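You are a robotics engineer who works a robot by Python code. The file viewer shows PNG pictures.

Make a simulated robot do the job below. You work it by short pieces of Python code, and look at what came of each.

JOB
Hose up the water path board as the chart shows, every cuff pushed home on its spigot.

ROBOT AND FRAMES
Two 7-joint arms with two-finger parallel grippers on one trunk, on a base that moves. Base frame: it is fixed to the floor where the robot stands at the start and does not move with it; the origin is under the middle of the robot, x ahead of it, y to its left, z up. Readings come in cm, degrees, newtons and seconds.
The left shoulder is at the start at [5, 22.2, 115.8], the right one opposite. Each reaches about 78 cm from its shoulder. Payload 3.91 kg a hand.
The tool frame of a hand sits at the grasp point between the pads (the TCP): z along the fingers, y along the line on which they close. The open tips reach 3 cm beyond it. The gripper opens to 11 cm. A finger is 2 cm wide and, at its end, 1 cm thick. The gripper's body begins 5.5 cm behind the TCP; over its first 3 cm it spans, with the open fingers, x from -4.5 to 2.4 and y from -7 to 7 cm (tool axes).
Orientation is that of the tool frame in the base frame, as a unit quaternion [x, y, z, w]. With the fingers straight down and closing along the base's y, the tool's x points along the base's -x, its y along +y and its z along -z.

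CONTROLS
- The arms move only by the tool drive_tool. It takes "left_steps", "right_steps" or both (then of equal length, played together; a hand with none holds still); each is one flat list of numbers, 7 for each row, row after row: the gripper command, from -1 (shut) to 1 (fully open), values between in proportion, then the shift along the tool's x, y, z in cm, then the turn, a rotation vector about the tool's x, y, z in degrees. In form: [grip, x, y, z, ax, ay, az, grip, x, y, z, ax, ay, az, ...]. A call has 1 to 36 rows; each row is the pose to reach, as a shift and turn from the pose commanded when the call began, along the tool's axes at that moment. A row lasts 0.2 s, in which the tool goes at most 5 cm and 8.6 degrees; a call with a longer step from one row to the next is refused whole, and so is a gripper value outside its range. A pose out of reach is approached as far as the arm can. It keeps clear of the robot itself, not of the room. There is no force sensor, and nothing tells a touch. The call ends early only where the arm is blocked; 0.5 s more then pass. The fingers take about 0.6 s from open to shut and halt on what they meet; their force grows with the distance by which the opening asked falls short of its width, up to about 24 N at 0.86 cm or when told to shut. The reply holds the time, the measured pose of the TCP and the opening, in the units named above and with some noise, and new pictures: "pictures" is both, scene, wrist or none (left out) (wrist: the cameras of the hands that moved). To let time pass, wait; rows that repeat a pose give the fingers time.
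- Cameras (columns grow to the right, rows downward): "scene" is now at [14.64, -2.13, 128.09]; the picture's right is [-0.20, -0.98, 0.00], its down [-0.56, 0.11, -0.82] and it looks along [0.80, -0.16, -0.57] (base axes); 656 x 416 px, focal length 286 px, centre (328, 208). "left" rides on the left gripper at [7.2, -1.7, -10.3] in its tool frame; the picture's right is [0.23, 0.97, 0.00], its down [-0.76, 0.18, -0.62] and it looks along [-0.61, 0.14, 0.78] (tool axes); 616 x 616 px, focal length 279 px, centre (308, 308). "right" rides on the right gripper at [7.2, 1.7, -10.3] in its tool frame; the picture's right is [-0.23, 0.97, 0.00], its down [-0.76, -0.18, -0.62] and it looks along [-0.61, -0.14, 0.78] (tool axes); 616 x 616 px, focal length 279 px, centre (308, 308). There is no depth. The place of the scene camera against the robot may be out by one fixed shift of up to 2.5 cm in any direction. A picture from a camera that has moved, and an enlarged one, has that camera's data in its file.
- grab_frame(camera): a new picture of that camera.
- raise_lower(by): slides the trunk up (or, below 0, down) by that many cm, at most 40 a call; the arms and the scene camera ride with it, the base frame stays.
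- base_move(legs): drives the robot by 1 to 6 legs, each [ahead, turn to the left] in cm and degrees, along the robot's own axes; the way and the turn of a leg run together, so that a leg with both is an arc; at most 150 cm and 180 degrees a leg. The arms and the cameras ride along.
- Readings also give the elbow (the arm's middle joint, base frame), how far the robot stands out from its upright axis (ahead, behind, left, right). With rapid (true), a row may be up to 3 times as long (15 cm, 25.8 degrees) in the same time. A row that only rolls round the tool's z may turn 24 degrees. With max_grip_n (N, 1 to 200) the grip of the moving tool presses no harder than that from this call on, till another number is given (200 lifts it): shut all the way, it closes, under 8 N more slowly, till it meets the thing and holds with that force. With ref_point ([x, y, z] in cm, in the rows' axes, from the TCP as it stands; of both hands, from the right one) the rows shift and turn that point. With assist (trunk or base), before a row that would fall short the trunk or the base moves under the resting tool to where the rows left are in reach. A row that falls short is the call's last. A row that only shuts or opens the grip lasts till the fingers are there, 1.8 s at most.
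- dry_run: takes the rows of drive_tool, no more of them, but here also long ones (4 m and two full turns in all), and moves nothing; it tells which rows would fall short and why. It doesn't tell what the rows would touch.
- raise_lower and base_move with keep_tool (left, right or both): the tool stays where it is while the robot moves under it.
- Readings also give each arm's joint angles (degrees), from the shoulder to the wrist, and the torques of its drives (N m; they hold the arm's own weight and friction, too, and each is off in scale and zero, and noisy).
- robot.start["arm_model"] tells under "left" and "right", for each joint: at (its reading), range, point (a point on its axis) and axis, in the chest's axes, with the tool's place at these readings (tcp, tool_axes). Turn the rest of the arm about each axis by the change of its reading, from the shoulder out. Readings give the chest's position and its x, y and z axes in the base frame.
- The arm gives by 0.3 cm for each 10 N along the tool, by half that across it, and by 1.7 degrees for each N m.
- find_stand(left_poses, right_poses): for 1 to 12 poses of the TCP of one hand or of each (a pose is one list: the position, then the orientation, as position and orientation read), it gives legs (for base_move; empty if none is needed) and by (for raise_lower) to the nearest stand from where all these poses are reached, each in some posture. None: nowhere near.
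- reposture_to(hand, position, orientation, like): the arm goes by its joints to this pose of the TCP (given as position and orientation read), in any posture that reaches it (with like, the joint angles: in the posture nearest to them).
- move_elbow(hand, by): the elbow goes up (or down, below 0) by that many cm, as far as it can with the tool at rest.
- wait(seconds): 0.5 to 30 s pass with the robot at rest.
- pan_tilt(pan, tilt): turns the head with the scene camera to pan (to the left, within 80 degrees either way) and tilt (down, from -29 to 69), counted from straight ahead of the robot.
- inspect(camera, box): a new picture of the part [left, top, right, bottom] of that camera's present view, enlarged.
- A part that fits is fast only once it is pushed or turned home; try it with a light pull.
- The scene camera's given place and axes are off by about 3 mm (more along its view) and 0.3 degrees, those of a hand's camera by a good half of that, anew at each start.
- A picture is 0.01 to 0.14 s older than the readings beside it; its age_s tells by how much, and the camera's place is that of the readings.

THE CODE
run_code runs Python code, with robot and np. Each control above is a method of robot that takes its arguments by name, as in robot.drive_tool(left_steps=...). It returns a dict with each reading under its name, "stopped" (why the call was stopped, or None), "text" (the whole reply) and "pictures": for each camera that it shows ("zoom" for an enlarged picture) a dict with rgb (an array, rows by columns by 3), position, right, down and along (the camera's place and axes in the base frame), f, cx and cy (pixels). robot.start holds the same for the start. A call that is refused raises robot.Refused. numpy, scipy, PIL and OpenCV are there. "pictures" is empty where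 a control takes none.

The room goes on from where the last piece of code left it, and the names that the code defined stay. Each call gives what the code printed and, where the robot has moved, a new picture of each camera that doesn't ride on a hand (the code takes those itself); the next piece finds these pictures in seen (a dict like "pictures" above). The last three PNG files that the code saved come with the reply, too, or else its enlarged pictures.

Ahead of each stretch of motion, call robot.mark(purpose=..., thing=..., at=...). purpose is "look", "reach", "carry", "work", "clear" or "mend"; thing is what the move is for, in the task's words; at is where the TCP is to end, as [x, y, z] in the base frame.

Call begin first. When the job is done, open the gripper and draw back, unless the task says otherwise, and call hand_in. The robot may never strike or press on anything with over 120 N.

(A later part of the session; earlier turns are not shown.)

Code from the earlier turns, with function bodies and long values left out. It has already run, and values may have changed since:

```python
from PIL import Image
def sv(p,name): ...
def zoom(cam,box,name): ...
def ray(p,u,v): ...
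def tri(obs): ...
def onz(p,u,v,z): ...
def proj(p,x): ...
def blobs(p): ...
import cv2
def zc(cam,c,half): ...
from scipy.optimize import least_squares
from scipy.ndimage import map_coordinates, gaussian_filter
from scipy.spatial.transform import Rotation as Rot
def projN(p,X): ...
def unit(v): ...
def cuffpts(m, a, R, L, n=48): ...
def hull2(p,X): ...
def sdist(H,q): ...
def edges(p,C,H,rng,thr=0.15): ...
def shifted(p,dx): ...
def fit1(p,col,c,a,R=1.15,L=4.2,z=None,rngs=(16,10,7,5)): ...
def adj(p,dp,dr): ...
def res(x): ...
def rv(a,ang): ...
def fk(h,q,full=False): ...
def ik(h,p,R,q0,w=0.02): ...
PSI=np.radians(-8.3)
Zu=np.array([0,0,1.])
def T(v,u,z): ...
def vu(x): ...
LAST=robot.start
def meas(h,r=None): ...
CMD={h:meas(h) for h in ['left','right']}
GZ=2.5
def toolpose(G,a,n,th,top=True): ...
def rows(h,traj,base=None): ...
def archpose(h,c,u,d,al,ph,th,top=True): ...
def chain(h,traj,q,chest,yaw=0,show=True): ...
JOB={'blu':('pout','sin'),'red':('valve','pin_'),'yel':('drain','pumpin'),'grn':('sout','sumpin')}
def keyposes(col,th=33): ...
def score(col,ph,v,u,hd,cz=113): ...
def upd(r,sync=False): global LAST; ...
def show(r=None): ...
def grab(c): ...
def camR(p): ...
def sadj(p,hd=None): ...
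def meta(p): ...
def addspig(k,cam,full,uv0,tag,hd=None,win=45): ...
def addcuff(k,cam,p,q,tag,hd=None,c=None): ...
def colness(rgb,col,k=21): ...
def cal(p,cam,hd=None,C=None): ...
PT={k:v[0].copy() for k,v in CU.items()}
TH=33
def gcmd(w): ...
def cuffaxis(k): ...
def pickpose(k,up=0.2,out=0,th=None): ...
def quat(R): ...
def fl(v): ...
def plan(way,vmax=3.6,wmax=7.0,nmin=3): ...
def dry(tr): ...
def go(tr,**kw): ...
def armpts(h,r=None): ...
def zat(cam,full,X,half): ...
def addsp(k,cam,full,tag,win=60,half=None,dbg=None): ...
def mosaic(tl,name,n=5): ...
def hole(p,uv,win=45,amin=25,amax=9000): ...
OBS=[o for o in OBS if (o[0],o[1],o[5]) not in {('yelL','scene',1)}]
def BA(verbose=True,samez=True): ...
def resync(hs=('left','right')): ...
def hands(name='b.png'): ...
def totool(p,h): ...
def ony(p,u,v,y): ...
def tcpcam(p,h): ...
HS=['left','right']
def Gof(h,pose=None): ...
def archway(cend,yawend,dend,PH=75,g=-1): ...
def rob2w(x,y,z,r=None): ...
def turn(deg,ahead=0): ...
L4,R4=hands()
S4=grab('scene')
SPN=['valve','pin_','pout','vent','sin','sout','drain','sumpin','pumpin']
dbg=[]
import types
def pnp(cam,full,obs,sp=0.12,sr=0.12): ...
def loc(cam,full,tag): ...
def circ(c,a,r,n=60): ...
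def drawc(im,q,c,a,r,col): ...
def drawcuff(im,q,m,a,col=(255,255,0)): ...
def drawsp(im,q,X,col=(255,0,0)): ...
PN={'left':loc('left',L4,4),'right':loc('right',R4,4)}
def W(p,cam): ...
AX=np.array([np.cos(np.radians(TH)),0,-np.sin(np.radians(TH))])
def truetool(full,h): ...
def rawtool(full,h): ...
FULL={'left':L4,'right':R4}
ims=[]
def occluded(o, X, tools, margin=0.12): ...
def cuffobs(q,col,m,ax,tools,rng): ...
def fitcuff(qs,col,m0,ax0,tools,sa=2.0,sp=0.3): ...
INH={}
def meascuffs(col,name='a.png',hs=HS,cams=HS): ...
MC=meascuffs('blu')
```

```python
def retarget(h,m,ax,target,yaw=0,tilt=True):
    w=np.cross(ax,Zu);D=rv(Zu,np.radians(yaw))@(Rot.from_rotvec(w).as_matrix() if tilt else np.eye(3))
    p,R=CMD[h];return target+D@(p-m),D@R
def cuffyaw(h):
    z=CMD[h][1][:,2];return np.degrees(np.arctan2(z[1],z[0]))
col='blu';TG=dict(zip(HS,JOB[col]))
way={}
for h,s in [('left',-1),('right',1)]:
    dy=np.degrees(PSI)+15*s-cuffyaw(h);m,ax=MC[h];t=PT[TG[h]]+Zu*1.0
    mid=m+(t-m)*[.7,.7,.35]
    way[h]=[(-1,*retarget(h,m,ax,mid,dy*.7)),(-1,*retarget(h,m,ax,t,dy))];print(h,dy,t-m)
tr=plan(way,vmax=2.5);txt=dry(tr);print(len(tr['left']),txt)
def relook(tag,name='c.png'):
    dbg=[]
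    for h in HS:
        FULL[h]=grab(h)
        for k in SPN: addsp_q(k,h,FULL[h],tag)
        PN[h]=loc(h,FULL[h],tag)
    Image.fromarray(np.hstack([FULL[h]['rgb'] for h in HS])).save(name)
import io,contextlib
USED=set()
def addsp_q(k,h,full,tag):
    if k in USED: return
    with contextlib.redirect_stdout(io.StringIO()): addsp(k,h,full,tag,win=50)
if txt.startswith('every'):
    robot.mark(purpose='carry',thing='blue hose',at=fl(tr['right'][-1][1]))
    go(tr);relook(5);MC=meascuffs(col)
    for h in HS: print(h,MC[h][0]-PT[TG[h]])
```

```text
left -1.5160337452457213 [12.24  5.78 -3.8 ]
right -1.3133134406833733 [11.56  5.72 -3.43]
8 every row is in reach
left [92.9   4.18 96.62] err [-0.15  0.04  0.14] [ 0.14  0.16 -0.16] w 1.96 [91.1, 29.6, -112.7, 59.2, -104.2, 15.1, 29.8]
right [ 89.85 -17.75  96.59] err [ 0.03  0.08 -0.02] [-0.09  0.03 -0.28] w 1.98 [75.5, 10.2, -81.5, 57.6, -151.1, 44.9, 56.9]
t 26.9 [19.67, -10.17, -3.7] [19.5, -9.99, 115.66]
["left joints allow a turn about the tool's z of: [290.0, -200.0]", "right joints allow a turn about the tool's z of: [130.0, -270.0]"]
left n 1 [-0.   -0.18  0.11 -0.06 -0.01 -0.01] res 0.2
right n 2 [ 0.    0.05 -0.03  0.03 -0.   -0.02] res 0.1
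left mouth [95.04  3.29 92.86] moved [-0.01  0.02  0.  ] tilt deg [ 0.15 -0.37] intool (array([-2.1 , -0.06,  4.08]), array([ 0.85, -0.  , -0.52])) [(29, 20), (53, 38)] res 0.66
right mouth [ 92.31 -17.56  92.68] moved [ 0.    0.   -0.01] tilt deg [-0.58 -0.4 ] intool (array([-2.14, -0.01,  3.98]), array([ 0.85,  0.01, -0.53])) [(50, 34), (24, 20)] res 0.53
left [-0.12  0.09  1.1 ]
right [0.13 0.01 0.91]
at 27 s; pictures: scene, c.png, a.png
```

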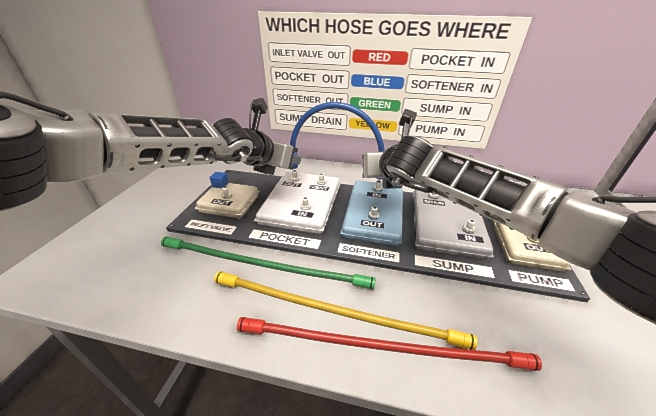

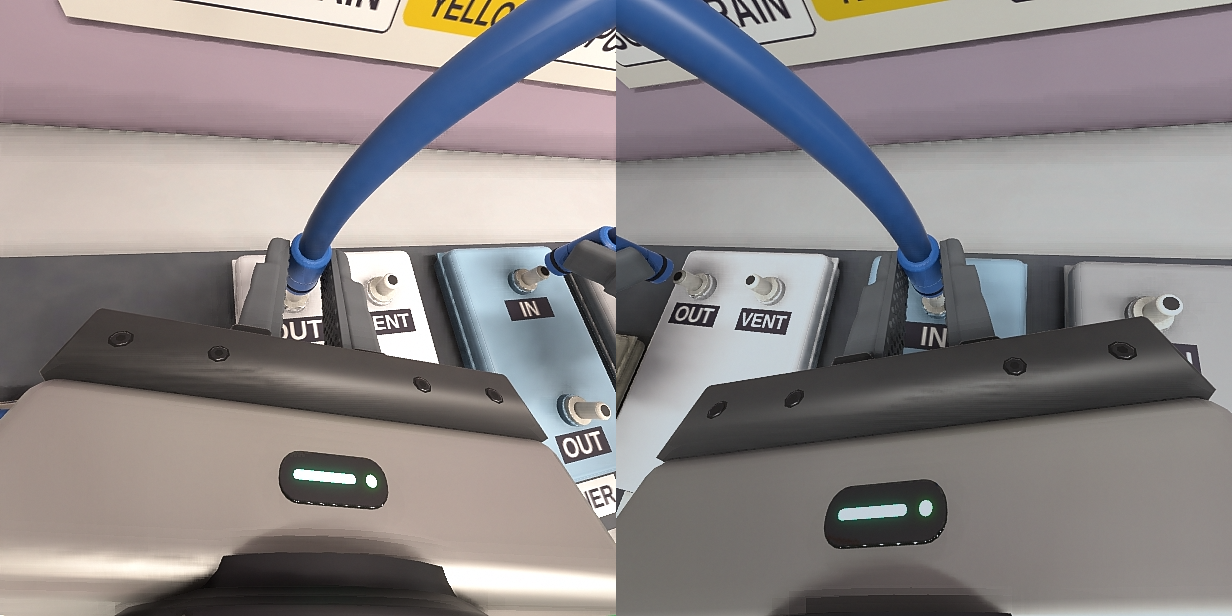

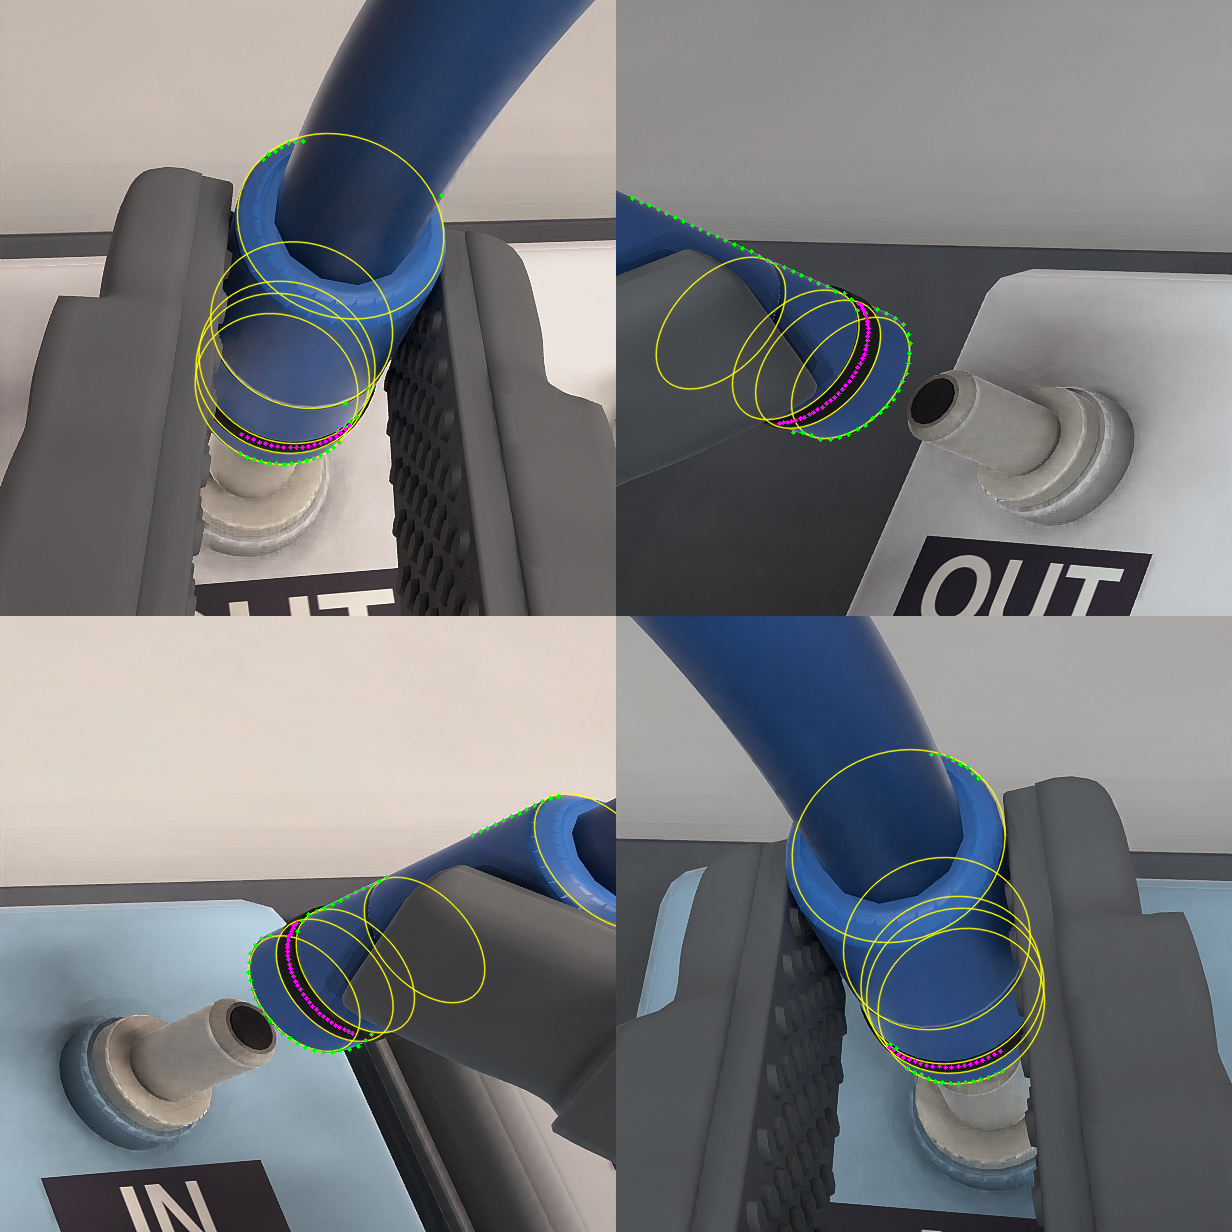

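```python
def hole2(p,X,q,win=55):
    uv=proj(q,X);Hh=hull2(q,circ(X,Zu,0.4,41)[:-1]);A0=cv2.contourArea(Hh.astype(np.float32))
    g=gaussian_filter(p['rgb'].astype(float).mean(2),0.8);w=int(win+np.sqrt(A0)*1.2)
    l,t=int(max(0,uv[0]-w)),int(max(0,uv[1]-w));sub=g[t:int(uv[1]+w),l:int(uv[0]+w)];best=None
    if sub.size<100: return
    for thr in range(35,170,7):
        n,lab,st,ce=cv2.connectedComponentsWithStats((sub<thr).astype(np.uint8))
        for i in range(1,n):
            A=st[i,4]
            if not 0.8*A0<A<1.15*A0 or st[i,0]==0 or st[i,1]==0 or st[i,0]+st[i,2]>=sub.shape[1] or st[i,1]+st[i,3]>=sub.shape[0]: continue
            ys,xs=np.nonzero(lab==i);ev=np.linalg.eigvalsh(np.cov(xs,ys));fill=A/(4*np.pi*np.sqrt(max(ev[0]*ev[1],1e-6)))
            c=ce[i]+[l+.5,t+.5]
            if fill<0.985 or np.linalg.norm(c-uv)>win: continue
            sc=abs(A/A0-0.98)
            if best is None or sc<best[0]: best=(sc,c)
    return best
def addsp_q(k,cam,full,tag):
    if k in USED: return
    q=cal(full,cam);uv0=proj(q,PT[k]);Wd,H=full['rgb'].shape[1],full['rgb'].shape[0]
    if not(6<uv0[0]<Wd-6 and 6<uv0[1]<H-6) or (PT[k]-q['position'])@q['along']<0: return
    p=zc(cam,uv0,35 if cam=='scene' else 51);b=hole2(p,PT[k],cal(p,cam))
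    if b is not None: OBS.append((k,cam,meta(p),b[1],LAST['robot x, y, heading'][2],tag))
OBS=[o for o in OBS if o[5]!=5]
relook(5);print([(o[0],o[1]) for o in OBS if o[5]==5]);BA(['pout','sin'])
for h in HS: PN[h]=loc(h,FULL[h],5)
MC=meascuffs(col)
for h in HS: print(h,MC[h][0]-PT[TG[h]])
ims=[]
for h in HS:
    for cam in HS:
        p=zc(cam,proj(W(FULL[cam],cam),PT[TG[h]]),51);im=p['rgb'].copy();drawsp(im,W(p,cam),PT[TG[h]]);ims.append(im)
mosaic(ims,'a.png',2)
```

```text
left n 2 [-0.01 -0.16  0.13 -0.1  -0.    0.03] res 0.3
right n 3 [ 0.    0.04 -0.03  0.05 -0.   -0.02] res 0.1
[('vent', 'left'), ('sin', 'left'), ('pout', 'right'), ('vent', 'right'), ('drain', 'right')]
{'scene': array([ 0.49,  1.26, -0.85, -0.27,  0.27, -0.46]), 'left': array([ 0.05,  0.07, -0.25, -0.08,  0.1 , -0.07]), 'right': array([ 0.  ,  0.05,  0.12, -0.01, -0.03,  0.03]), 'shift': array([-0.04,  0.14, -0.48])} zc,zs [85.96 91.71] [0.09 0.08]
pout [95.2   3.24 91.71] [ 93.74 -16.95  91.71] [0.09 0.07 0.08] 6
sin [ 92.21 -17.56  91.71] [93.78  4.06 91.71] [0.08 0.05 0.08] 5
med 0.1423809210230171 []
left n 2 [-0.   -0.09  0.08 -0.06 -0.    0.02] res 0.2
right n 3 [ 0.01  0.04 -0.03  0.03 -0.   -0.01] res 0.1
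left mouth [95.08  3.35 92.81] moved [ 0.04 -0.04 -0.03] tilt deg [ 0.41 -0.42] intool (array([-2.1 , -0.04,  4.15]), array([ 0.86, -0.  , -0.52])) [(31, 21), (54, 38)] res 0.69
right mouth [ 92.33 -17.56  92.65] moved [ 0.02  0.02 -0.02] tilt deg [-0.28 -0.12] intool (array([-2.14, -0.03,  4.01]), array([ 0.85,  0.01, -0.53])) [(53, 34), (23, 21)] res 0.72
left [-0.12  0.1   1.1 ]
right [0.12 0.   0.94]
at 27 s; pictures: c.png, a.png
```

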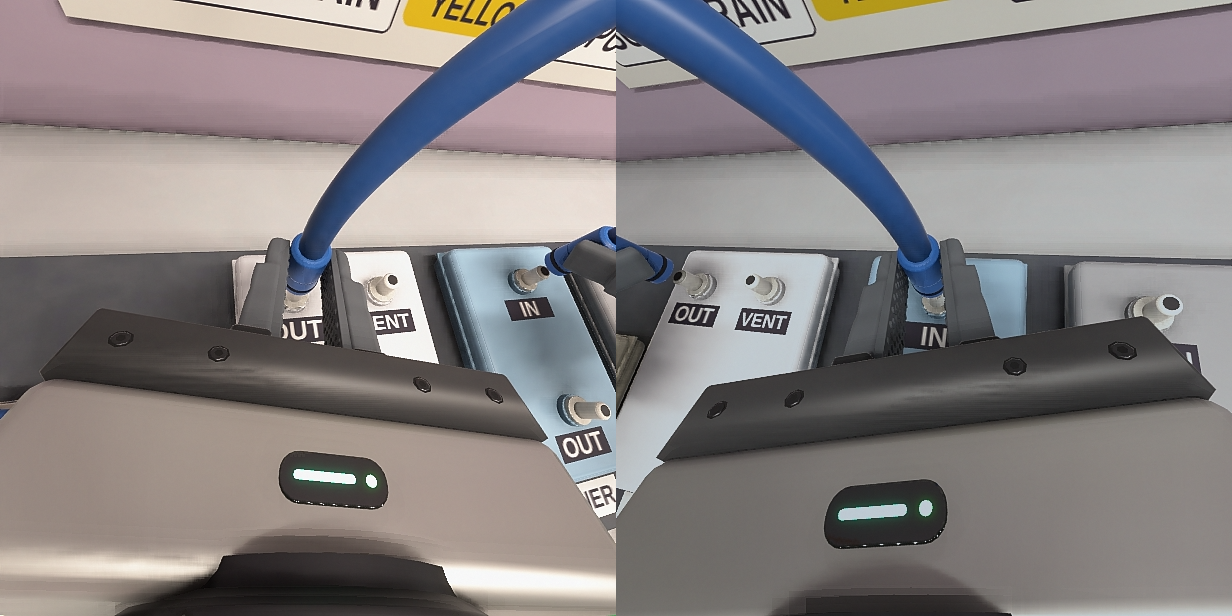

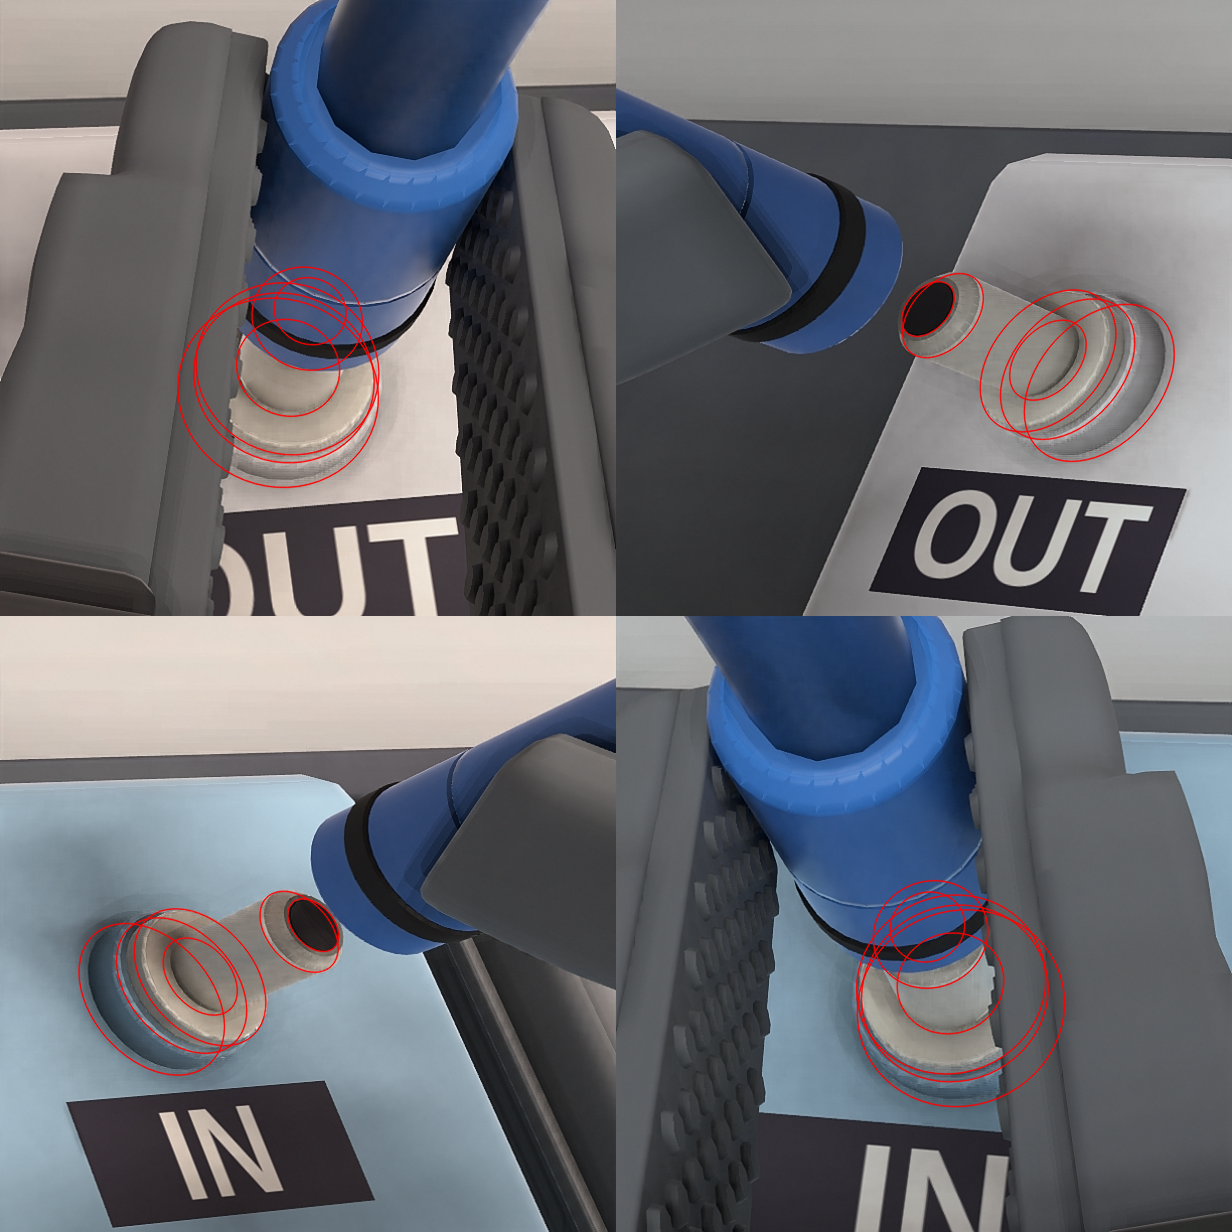

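```python
def inserttraj(MC,depths):
    return {h:[(-1,*retarget(h,*MC[h],PT[TG[h]]+Zu*d,tilt=False)) for d in depths] for h in HS}
tq0={h:np.array(LAST[h+'_joint torques']) for h in HS}
def force(h):
    P,A=armpts(h);G=Gof(h,meas(h));J=np.cross(A,G-P)/100;dt=np.array(LAST[h+'_joint torques'])-tq0[h]
    return np.linalg.lstsq(J,dt,rcond=None)[0]
tr=inserttraj(MC,[0.7,0.3,0.0,-0.4,-0.9,-1.4,-1.75,-1.95])
robot.mark(purpose='work',thing='blue hose cuffs',at=fl(tr['right'][-1][1]))
go(tr);print([force(h) for h in HS])
def check(tag,col):
    global MC
    relook(tag);MC=meascuffs(col)
    for h in HS: print(h,'mouth - tip',MC[h][0]-PT[TG[h]])
check(6,col)
```

```text
left [92.93  4.18 94.38] err [-0.24  0.15  0.95] [-0.4  -0.41 -0.13] w 1.96 [87.6, 28.2, -112.2, 55.9, -105.0, 12.2, 29.5]
right [ 89.74 -17.72  94.53] err [0.04 0.11 0.81] [-0.21 -1.26 -0.39] w 1.98 [72.8, 9.6, -81.7, 56.3, -155.9, 42.5, 59.9]
t 28.8 [19.67, -10.17, -3.7] [19.25, -9.88, 115.59]
["left joints allow a turn about the tool's z of: [280.0, -210.0]", "right joints allow a turn about the tool's z of: [130.0, -280.0]"]
[array([  7.43,  -2.38, -11.24]), array([-5.49,  1.05, -6.89])]
left n 1 [ 0.08  0.04 -0.01  0.01 -0.02  0.02] res 0.1
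right n 3 [-0.07  0.05  0.06  0.1   0.03  0.01] res 0.4
left mouth [95.18  3.25 90.63] moved [ 0.02 -0.03 -0.06] tilt deg [0.06 0.86] intool (array([-2.14, -0.02,  4.2 ]), array([ 0.85, -0.02, -0.52])) [(32, 21), (60, 40)] res 0.71
right mouth [ 92.15 -17.54  90.75] moved [-0.01 -0.01  0.04] tilt deg [-1.65  0.13] intool (array([-2.12, -0.02,  3.98]), array([ 0.85,  0.  , -0.53])) [(51, 41), (25, 21)] res 0.48
left mouth - tip [-0.03  0.01 -1.07]
right mouth - tip [-0.06  0.02 -0.96]
at 29 s; pictures: scene, c.png, a.png
```

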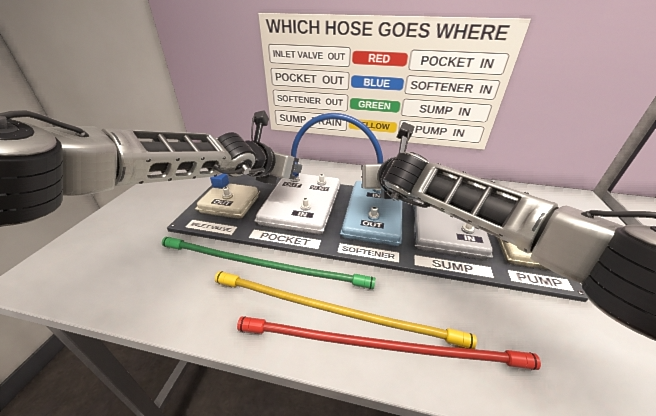

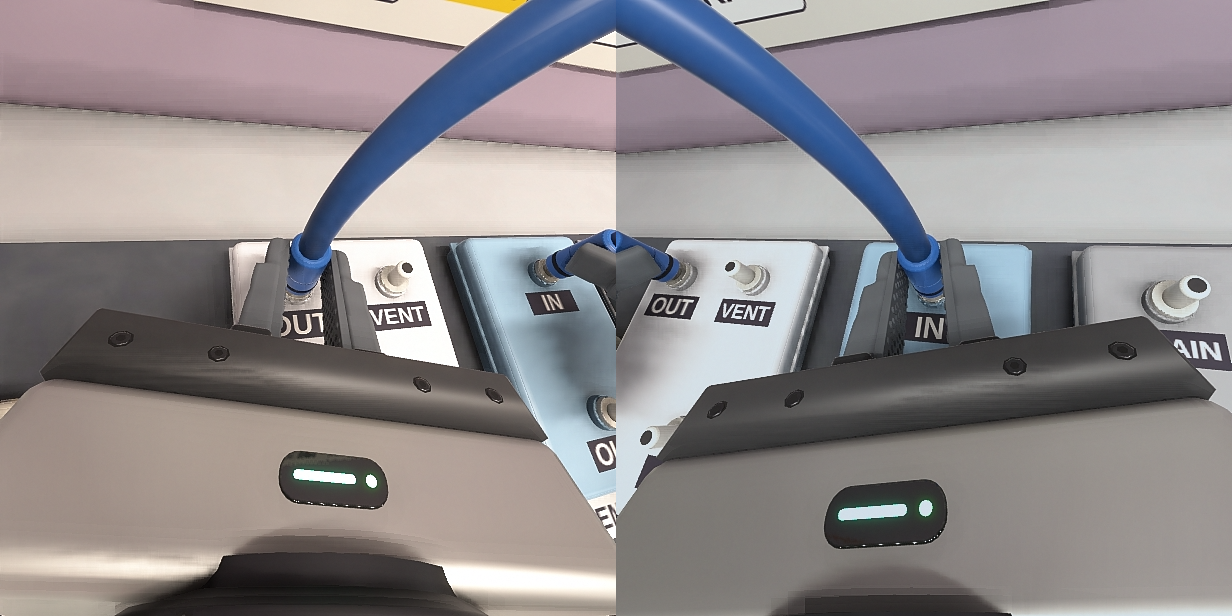

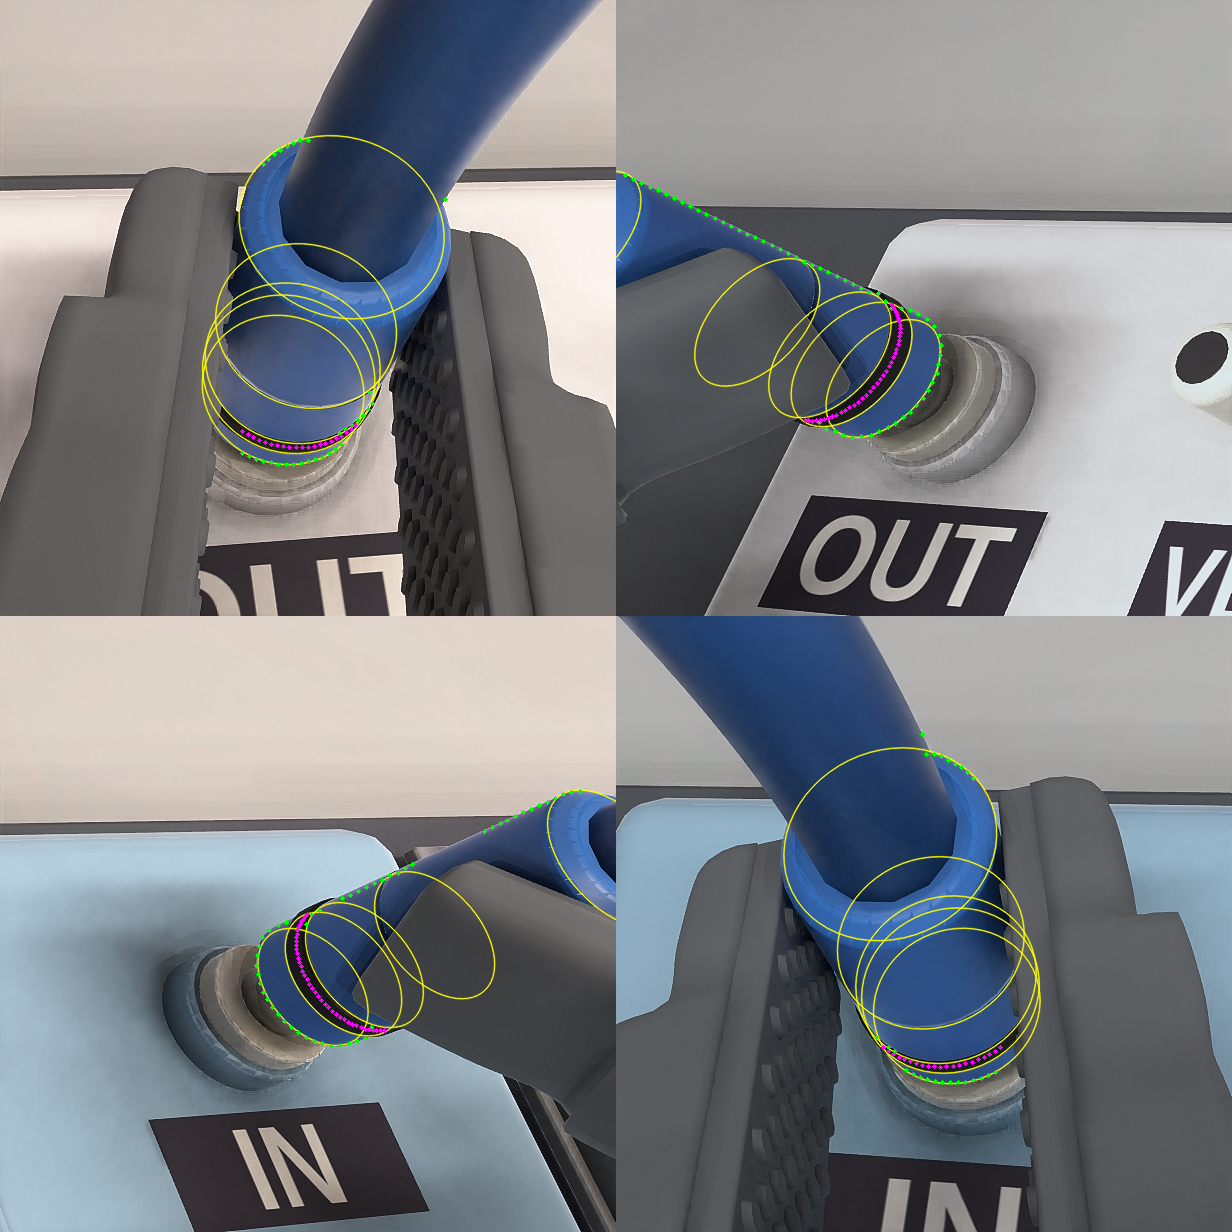

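```python
for h in HS:
    P,A=armpts(h);G=Gof(h,meas(h));J=np.cross(A,G-P)/100
    print(h,tq0[h],np.array(LAST[h+'_joint torques'])-tq0[h],'\n per 10N down',J@[0,0,-10])
    tp,tR=meas(h)
    for k in SPN:
        x=tR.T@(PT[k]-tp)
        if abs(x[1])<9 and x[2]<0: print(k,x)
print(LAST['text'])
a=zoom('scene',[220,100,440,240],'a.png')
```

```text
left [14.84  0.16  4.96 -1.51 -0.13 -0.56 -0.03] [-5.79 -1.13 -3.69  0.36  0.15  0.88 -0.02] 
 per 10N down [-6.96  0.01 -3.65  1.07  0.17  1.6  -0.02]
pin_ [-5.67  8.66 -4.27]
right [10.73 -0.52  4.48  0.96 -0.65 -0.7  -0.06] [-5.5  -1.38 -3.01  0.23  2.02  1.03  0.2 ] 
 per 10N down [-6.8   0.57 -2.96 -1.16  1.11  0.91  0.01]
sout [-6.54 -2.7  -5.65]
time: 28.8
left_position: [92.93, 4.18, 94.38]
left_orientation: [0.852, -0.177, 0.482, 0.099]
left_width: 1.96
left_joint angles: [87.6, 28.2, -112.2, 55.9, -105.0, 12.2, 29.5]
left_joint torques: [9.05, -0.97, 1.27, -1.15, 0.02, 0.32, -0.05]
left_elbow: [53.91, 22.2, 113.82]
right_position: [89.74, -17.72, 94.53]
right_orientation: [0.866, 0.052, 0.497, -0.023]
right_width: 1.98
right_joint angles: [72.8, 9.6, -81.7, 56.3, -155.9, 42.5, 59.9]
right_joint torques: [5.23, -1.9, 1.47, 1.19, 1.37, 0.33, 0.14]
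right_elbow: [51.38, -37.33, 107.21]
left joints allow a turn about the tool's z of: [280.0, -210.0]
right joints allow a turn about the tool's z of: [130.0, -280.0]
trunk travel left (down, up): [-39.7, 8.5]
robot x, y, heading: [19.67, -10.17, -3.7]
stands out: [75.9, 29.3, 41.6, 32.0]
chest position: [19.25, -9.88, 115.59]
chest axes: [[0.9978, -0.0659, 0.0033], [0.0659, 0.9978, 0.0003], [-0.0033, -0.0001, 1.0]]
head pan, tilt: [8.1, 36.0]
at 29 s; pictures: a.png
```

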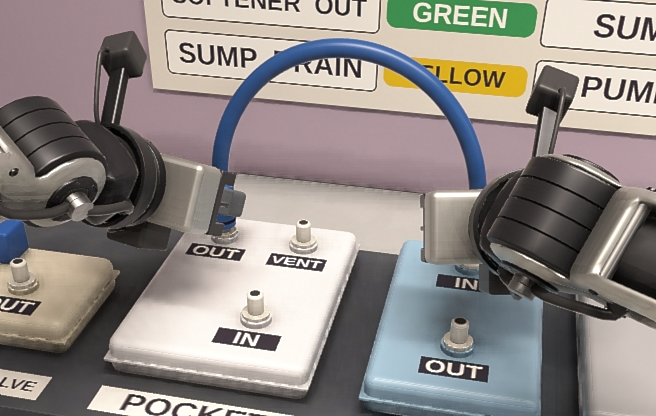

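```python
def push(dz,hs=HS,g=-1):
    return go({h:[(g,CMD[h][0]+Zu*d,CMD[h][1]) for d in dz] for h in hs})
def fz():
    o=[]
    for h in HS:
        P,A=armpts(h);G=Gof(h,meas(h));J=np.cross(A,G-P)/100;dt=np.array(LAST[h+'_joint torques'])-tq0[h];j=J@[0,0,-1];o.append(round(float(j@dt/(j@j)),1))
    return o
push([-0.4,-0.8,-1.2,-1.5]);print('N down',fz(),[force(h) for h in HS])
check(7,col)
```

```text
left [93.06  4.21 93.84] err [-0.11  0.18  1.91] [-0.83 -1.52 -0.25] w 1.96 [85.8, 27.7, -111.2, 54.6, -108.4, 10.7, 31.7]
right [ 89.68 -17.89  94.07] err [-0.02 -0.06  1.85] [ 0.04 -2.07 -0.27] w 1.98 [71.9, 9.3, -81.7, 55.2, -157.5, 41.0, 60.7]
t 29.8 [19.68, -10.17, -3.7] [18.96, -9.99, 115.61]
["left joints allow a turn about the tool's z of: [280.0, -210.0]", "right joints allow a turn about the tool's z of: [120.0, -280.0]"]
N down [17.6, 15.8] [array([  5.66,  -3.09, -19.8 ]), array([ -7.42,   0.83, -13.87])]
left n 1 [ 0.02  0.05 -0.03  0.02 -0.    0.01] res 0.1
right n 3 [-0.02 -0.05 -0.18  0.02  0.05  0.01] res 0.5
left mouth [95.17  3.27 90.1 ] moved [-0.09  0.03  0.  ] tilt deg [1.31 0.23] intool (array([-2.18, -0.01,  4.12]), array([ 0.88, -0.02, -0.48])) [(34, 22), (63, 40)] res 0.96
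right mouth [ 92.18 -17.54  90.21] moved [ 0. -0. -0.] tilt deg [-2.07  0.15] intool (array([-2.12, -0.02,  3.98]), array([ 0.85,  0.  , -0.52])) [(58, 40), (26, 21)] res 0.74
left mouth - tip [-0.03  0.02 -1.6 ]
right mouth - tip [-0.03  0.01 -1.5 ]
at 30 s; pictures: scene, c.png, a.png
```

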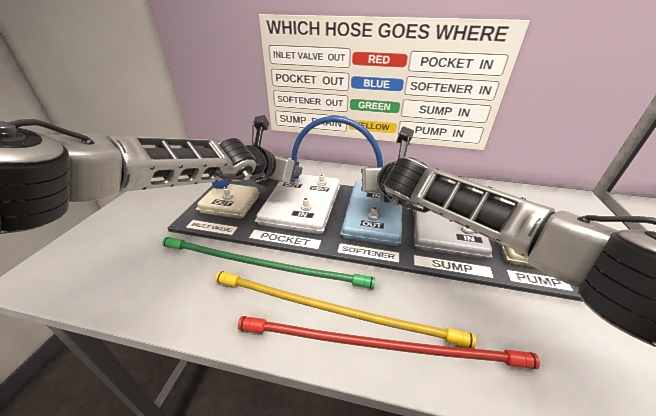

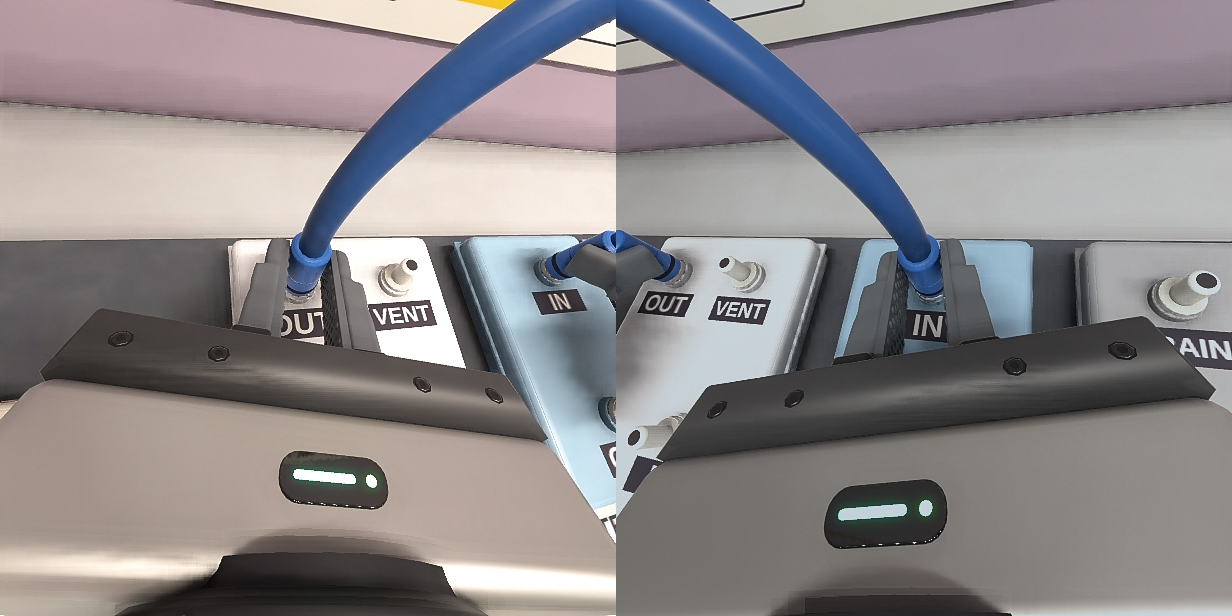

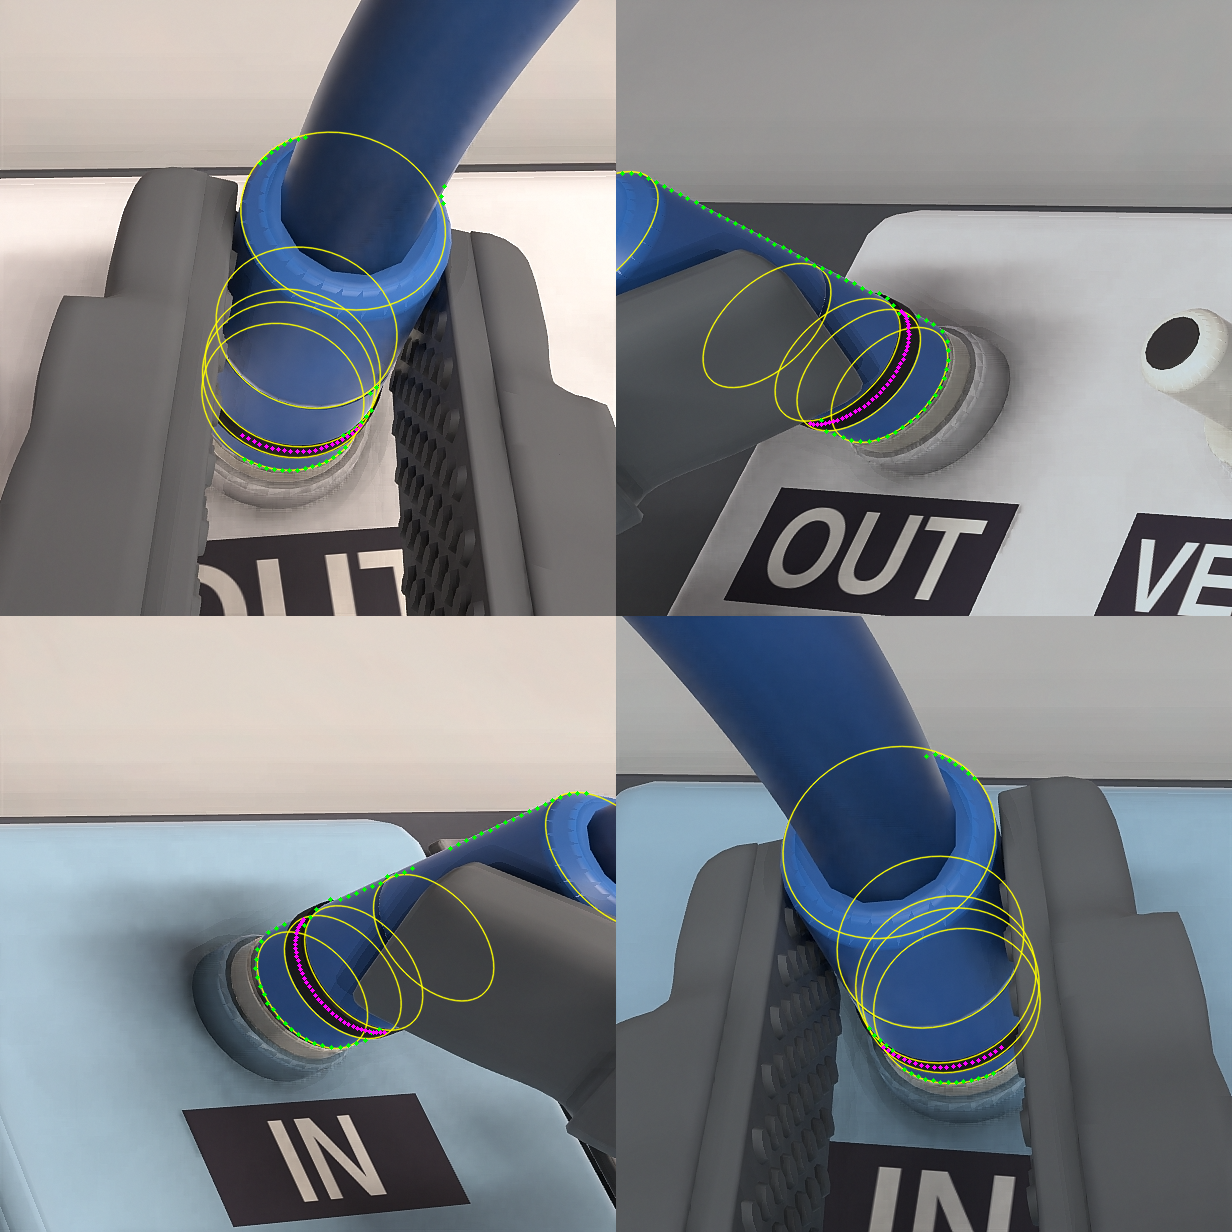

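```python
ims=[]
for k,cam,half in [('drain','right',51),('vent','right',51),('vent','left',51)]:
    p=zc(cam,proj(W(FULL[cam],cam),PT[k]-Zu*1.2),half);im=p['rgb'].copy();q=W(p,cam)
    for dz,r,c in [(0,.4,(255,0,0)),(-1.5,.6,(0,255,0)),(-1.7,.6,(255,0,0)),(-1.5,1.05,(0,255,0)),(-1.7,1.05,(255,0,0))]: drawc(im,q,PT[k]+Zu*dz,Zu,r,c)
    c=proj(q,PT[k]-Zu*1.2);ims.append(cv2.resize(cv2.getRectSubPix(im,(360,360),(float(c[0]),float(c[1]))),(600,600),interpolation=cv2.INTER_CUBIC))
for k,cam in [('pout','right'),('sin','left'),('pout','scene')]:
    full=FULL[cam] if cam!='scene' else grab('scene');WW=(lambda p:W(p,cam)) if cam!='scene' else (lambda p:cal(p,cam))
    p=zc(cam,proj(WW(full),PT[k]-Zu*1.5),51 if cam!='scene' else 35);q=WW(p);c=proj(q,PT[k]-Zu*1.5);sz=260 if cam!='scene' else 140
    ims.append(cv2.resize(cv2.getRectSubPix(p['rgb'],(sz,sz),(float(c[0]),float(c[1]))),(600,600),interpolation=cv2.INTER_CUBIC))
mosaic(ims,'a.png',3)
```

```text
at 30 s; pictures: a.png
```

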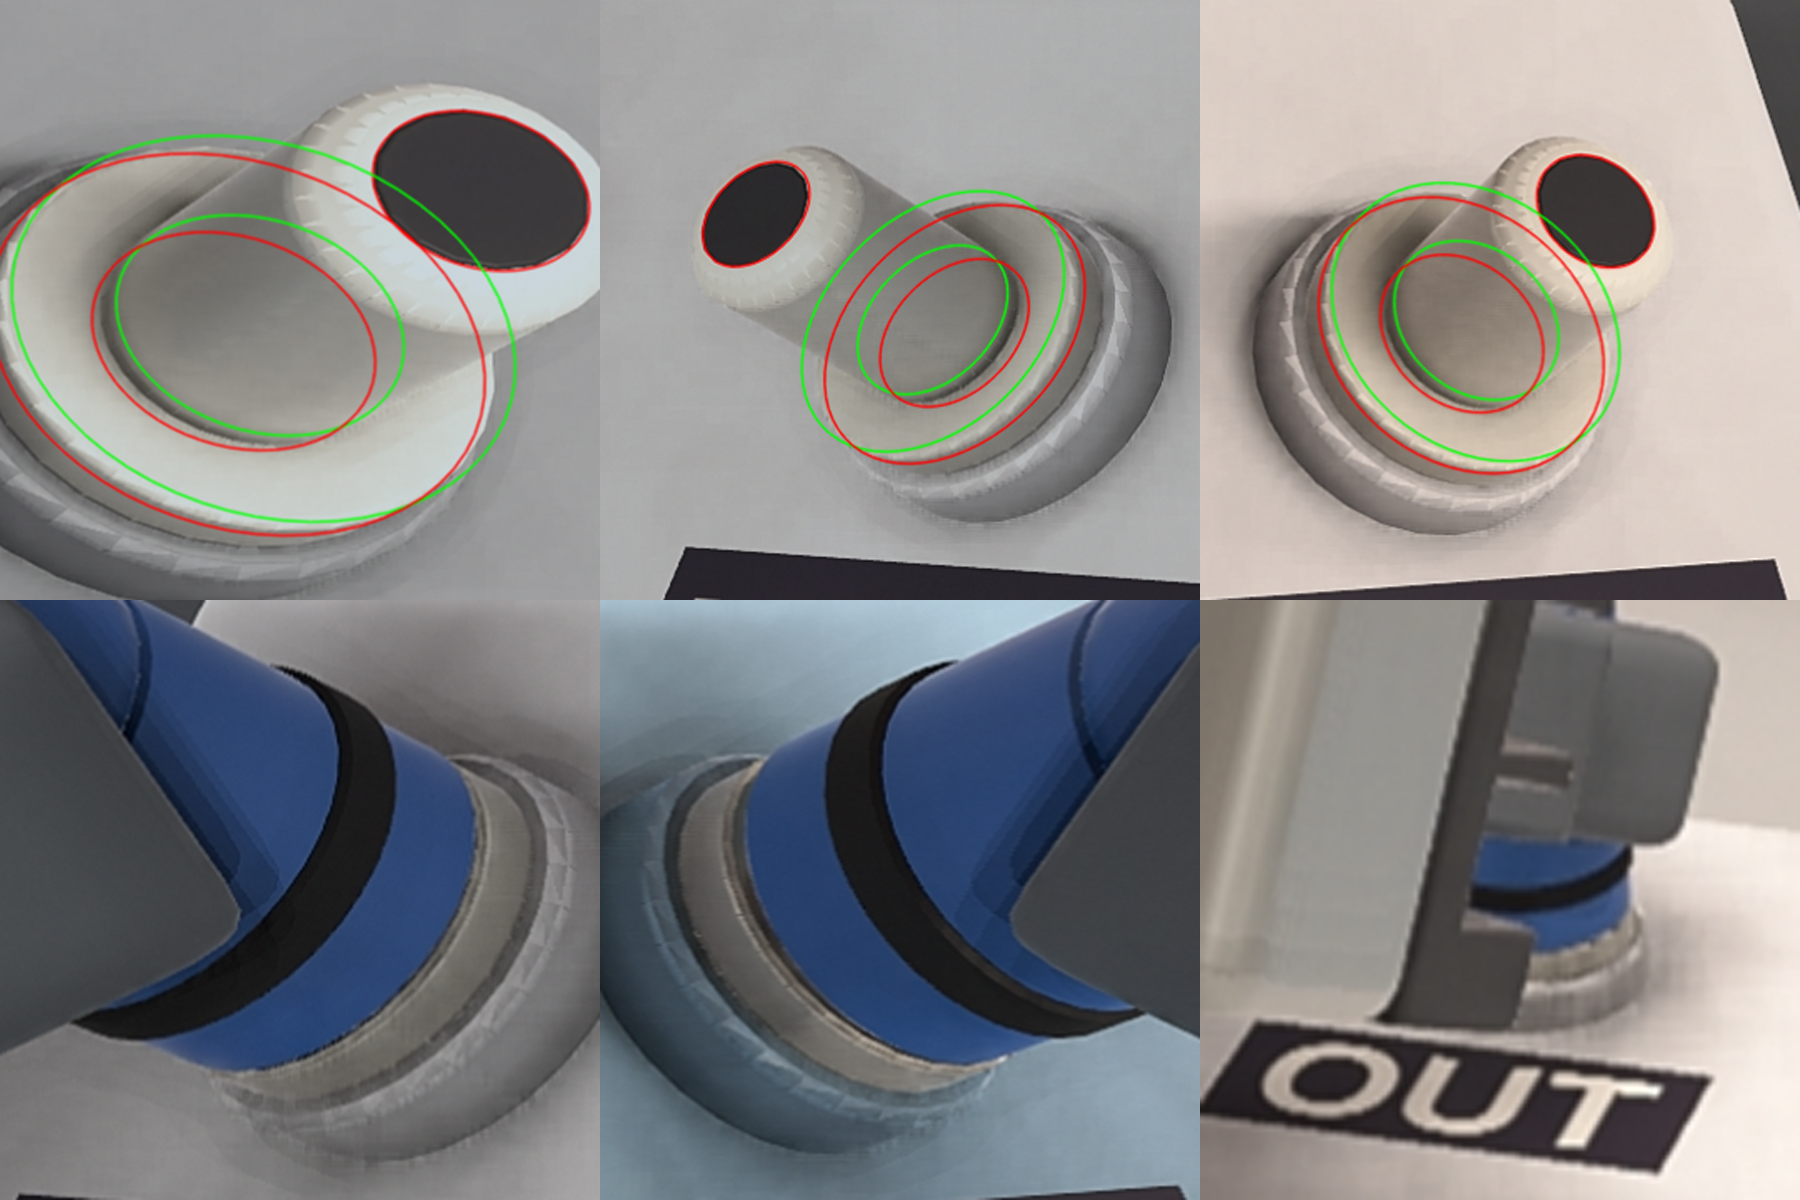

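```python
def pitched(h,pose,deg,dz=0):
    p,R=pose;G=p+R[:,2]*GZ;z=R[:,2];axis=unit(np.cross(Zu,z));D=rv(axis,np.radians(deg))  # + = nose down
    return G+D@(p-G)+Zu*dz,D@R
tr={'left':[(-1,*pitched('left',CMD['left'],1.0*f,-0.3*f)) for f in (.35,.7,1)],'right':[(-1,*pitched('right',CMD['right'],2.0*f,-0.6*f)) for f in (.35,.7,1)]}
go(tr);print('N down',fz(),[force(h) for h in HS])
check(8,col)
def joints(name='b.png'):
    ims=[]
    for h,cam in [('left','right'),('right','left')]:
        k=TG[h];p=zc(cam,proj(W(FULL[cam],cam),PT[k]-Zu*1.5),51);c=proj(W(p,cam),PT[k]-Zu*1.5)
        ims.append(cv2.resize(cv2.getRectSubPix(p['rgb'],(260,260),(float(c[0]),float(c[1]))),(520,520),interpolation=cv2.INTER_CUBIC))
    mosaic(ims,name,2)
joints('c.png')
```

```text
left [93.08  4.2  93.83] err [-0.11  0.18  2.17] [-1.23 -2.38  0.03] w 1.96 [85.9, 27.3, -111.7, 54.0, -107.3, 10.6, 31.1]
right [ 89.75 -17.79  94.14] err [0.01 0.04 2.45] [ 0.3  -2.97  0.03] w 1.98 [72.3, 8.9, -81.6, 54.0, -155.1, 40.7, 58.7]
t 30.6 [19.67, -10.17, -3.7] [18.88, -9.97, 115.58]
["left joints allow a turn about the tool's z of: [280.0, -210.0]", "right joints allow a turn about the tool's z of: [130.0, -270.0]"]
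N down [20.2, 20.6] [array([ 10.36,  -3.72, -24.12]), array([-13.09,  -0.42, -16.85])]
left n 1 [ 0.03  0.04 -0.03  0.02 -0.    0.01] res 0.1
right n 3 [-0.02 -0.05 -0.08  0.03  0.02 -0.02] res 0.4
left mouth [95.17  3.26 90.1 ] moved [-0.02  0.    0.01] tilt deg [1.77 0.12] intool (array([-2.18, -0.  ,  4.09]), array([ 0.88, -0.02, -0.47])) [(36, 22), (62, 40)] res 0.92
right mouth [ 92.17 -17.55  90.2 ] moved [-0.   -0.    0.01] tilt deg [-1.05  0.3 ] intool (array([-2.12, -0.01,  3.98]), array([ 0.85, -0.  , -0.52])) [(56, 40), (28, 21)] res 0.79
left mouth - tip [-0.04  0.02 -1.61]
right mouth - tip [-0.04  0.01 -1.51]
at 31 s; pictures: scene, a.png, c.png
```

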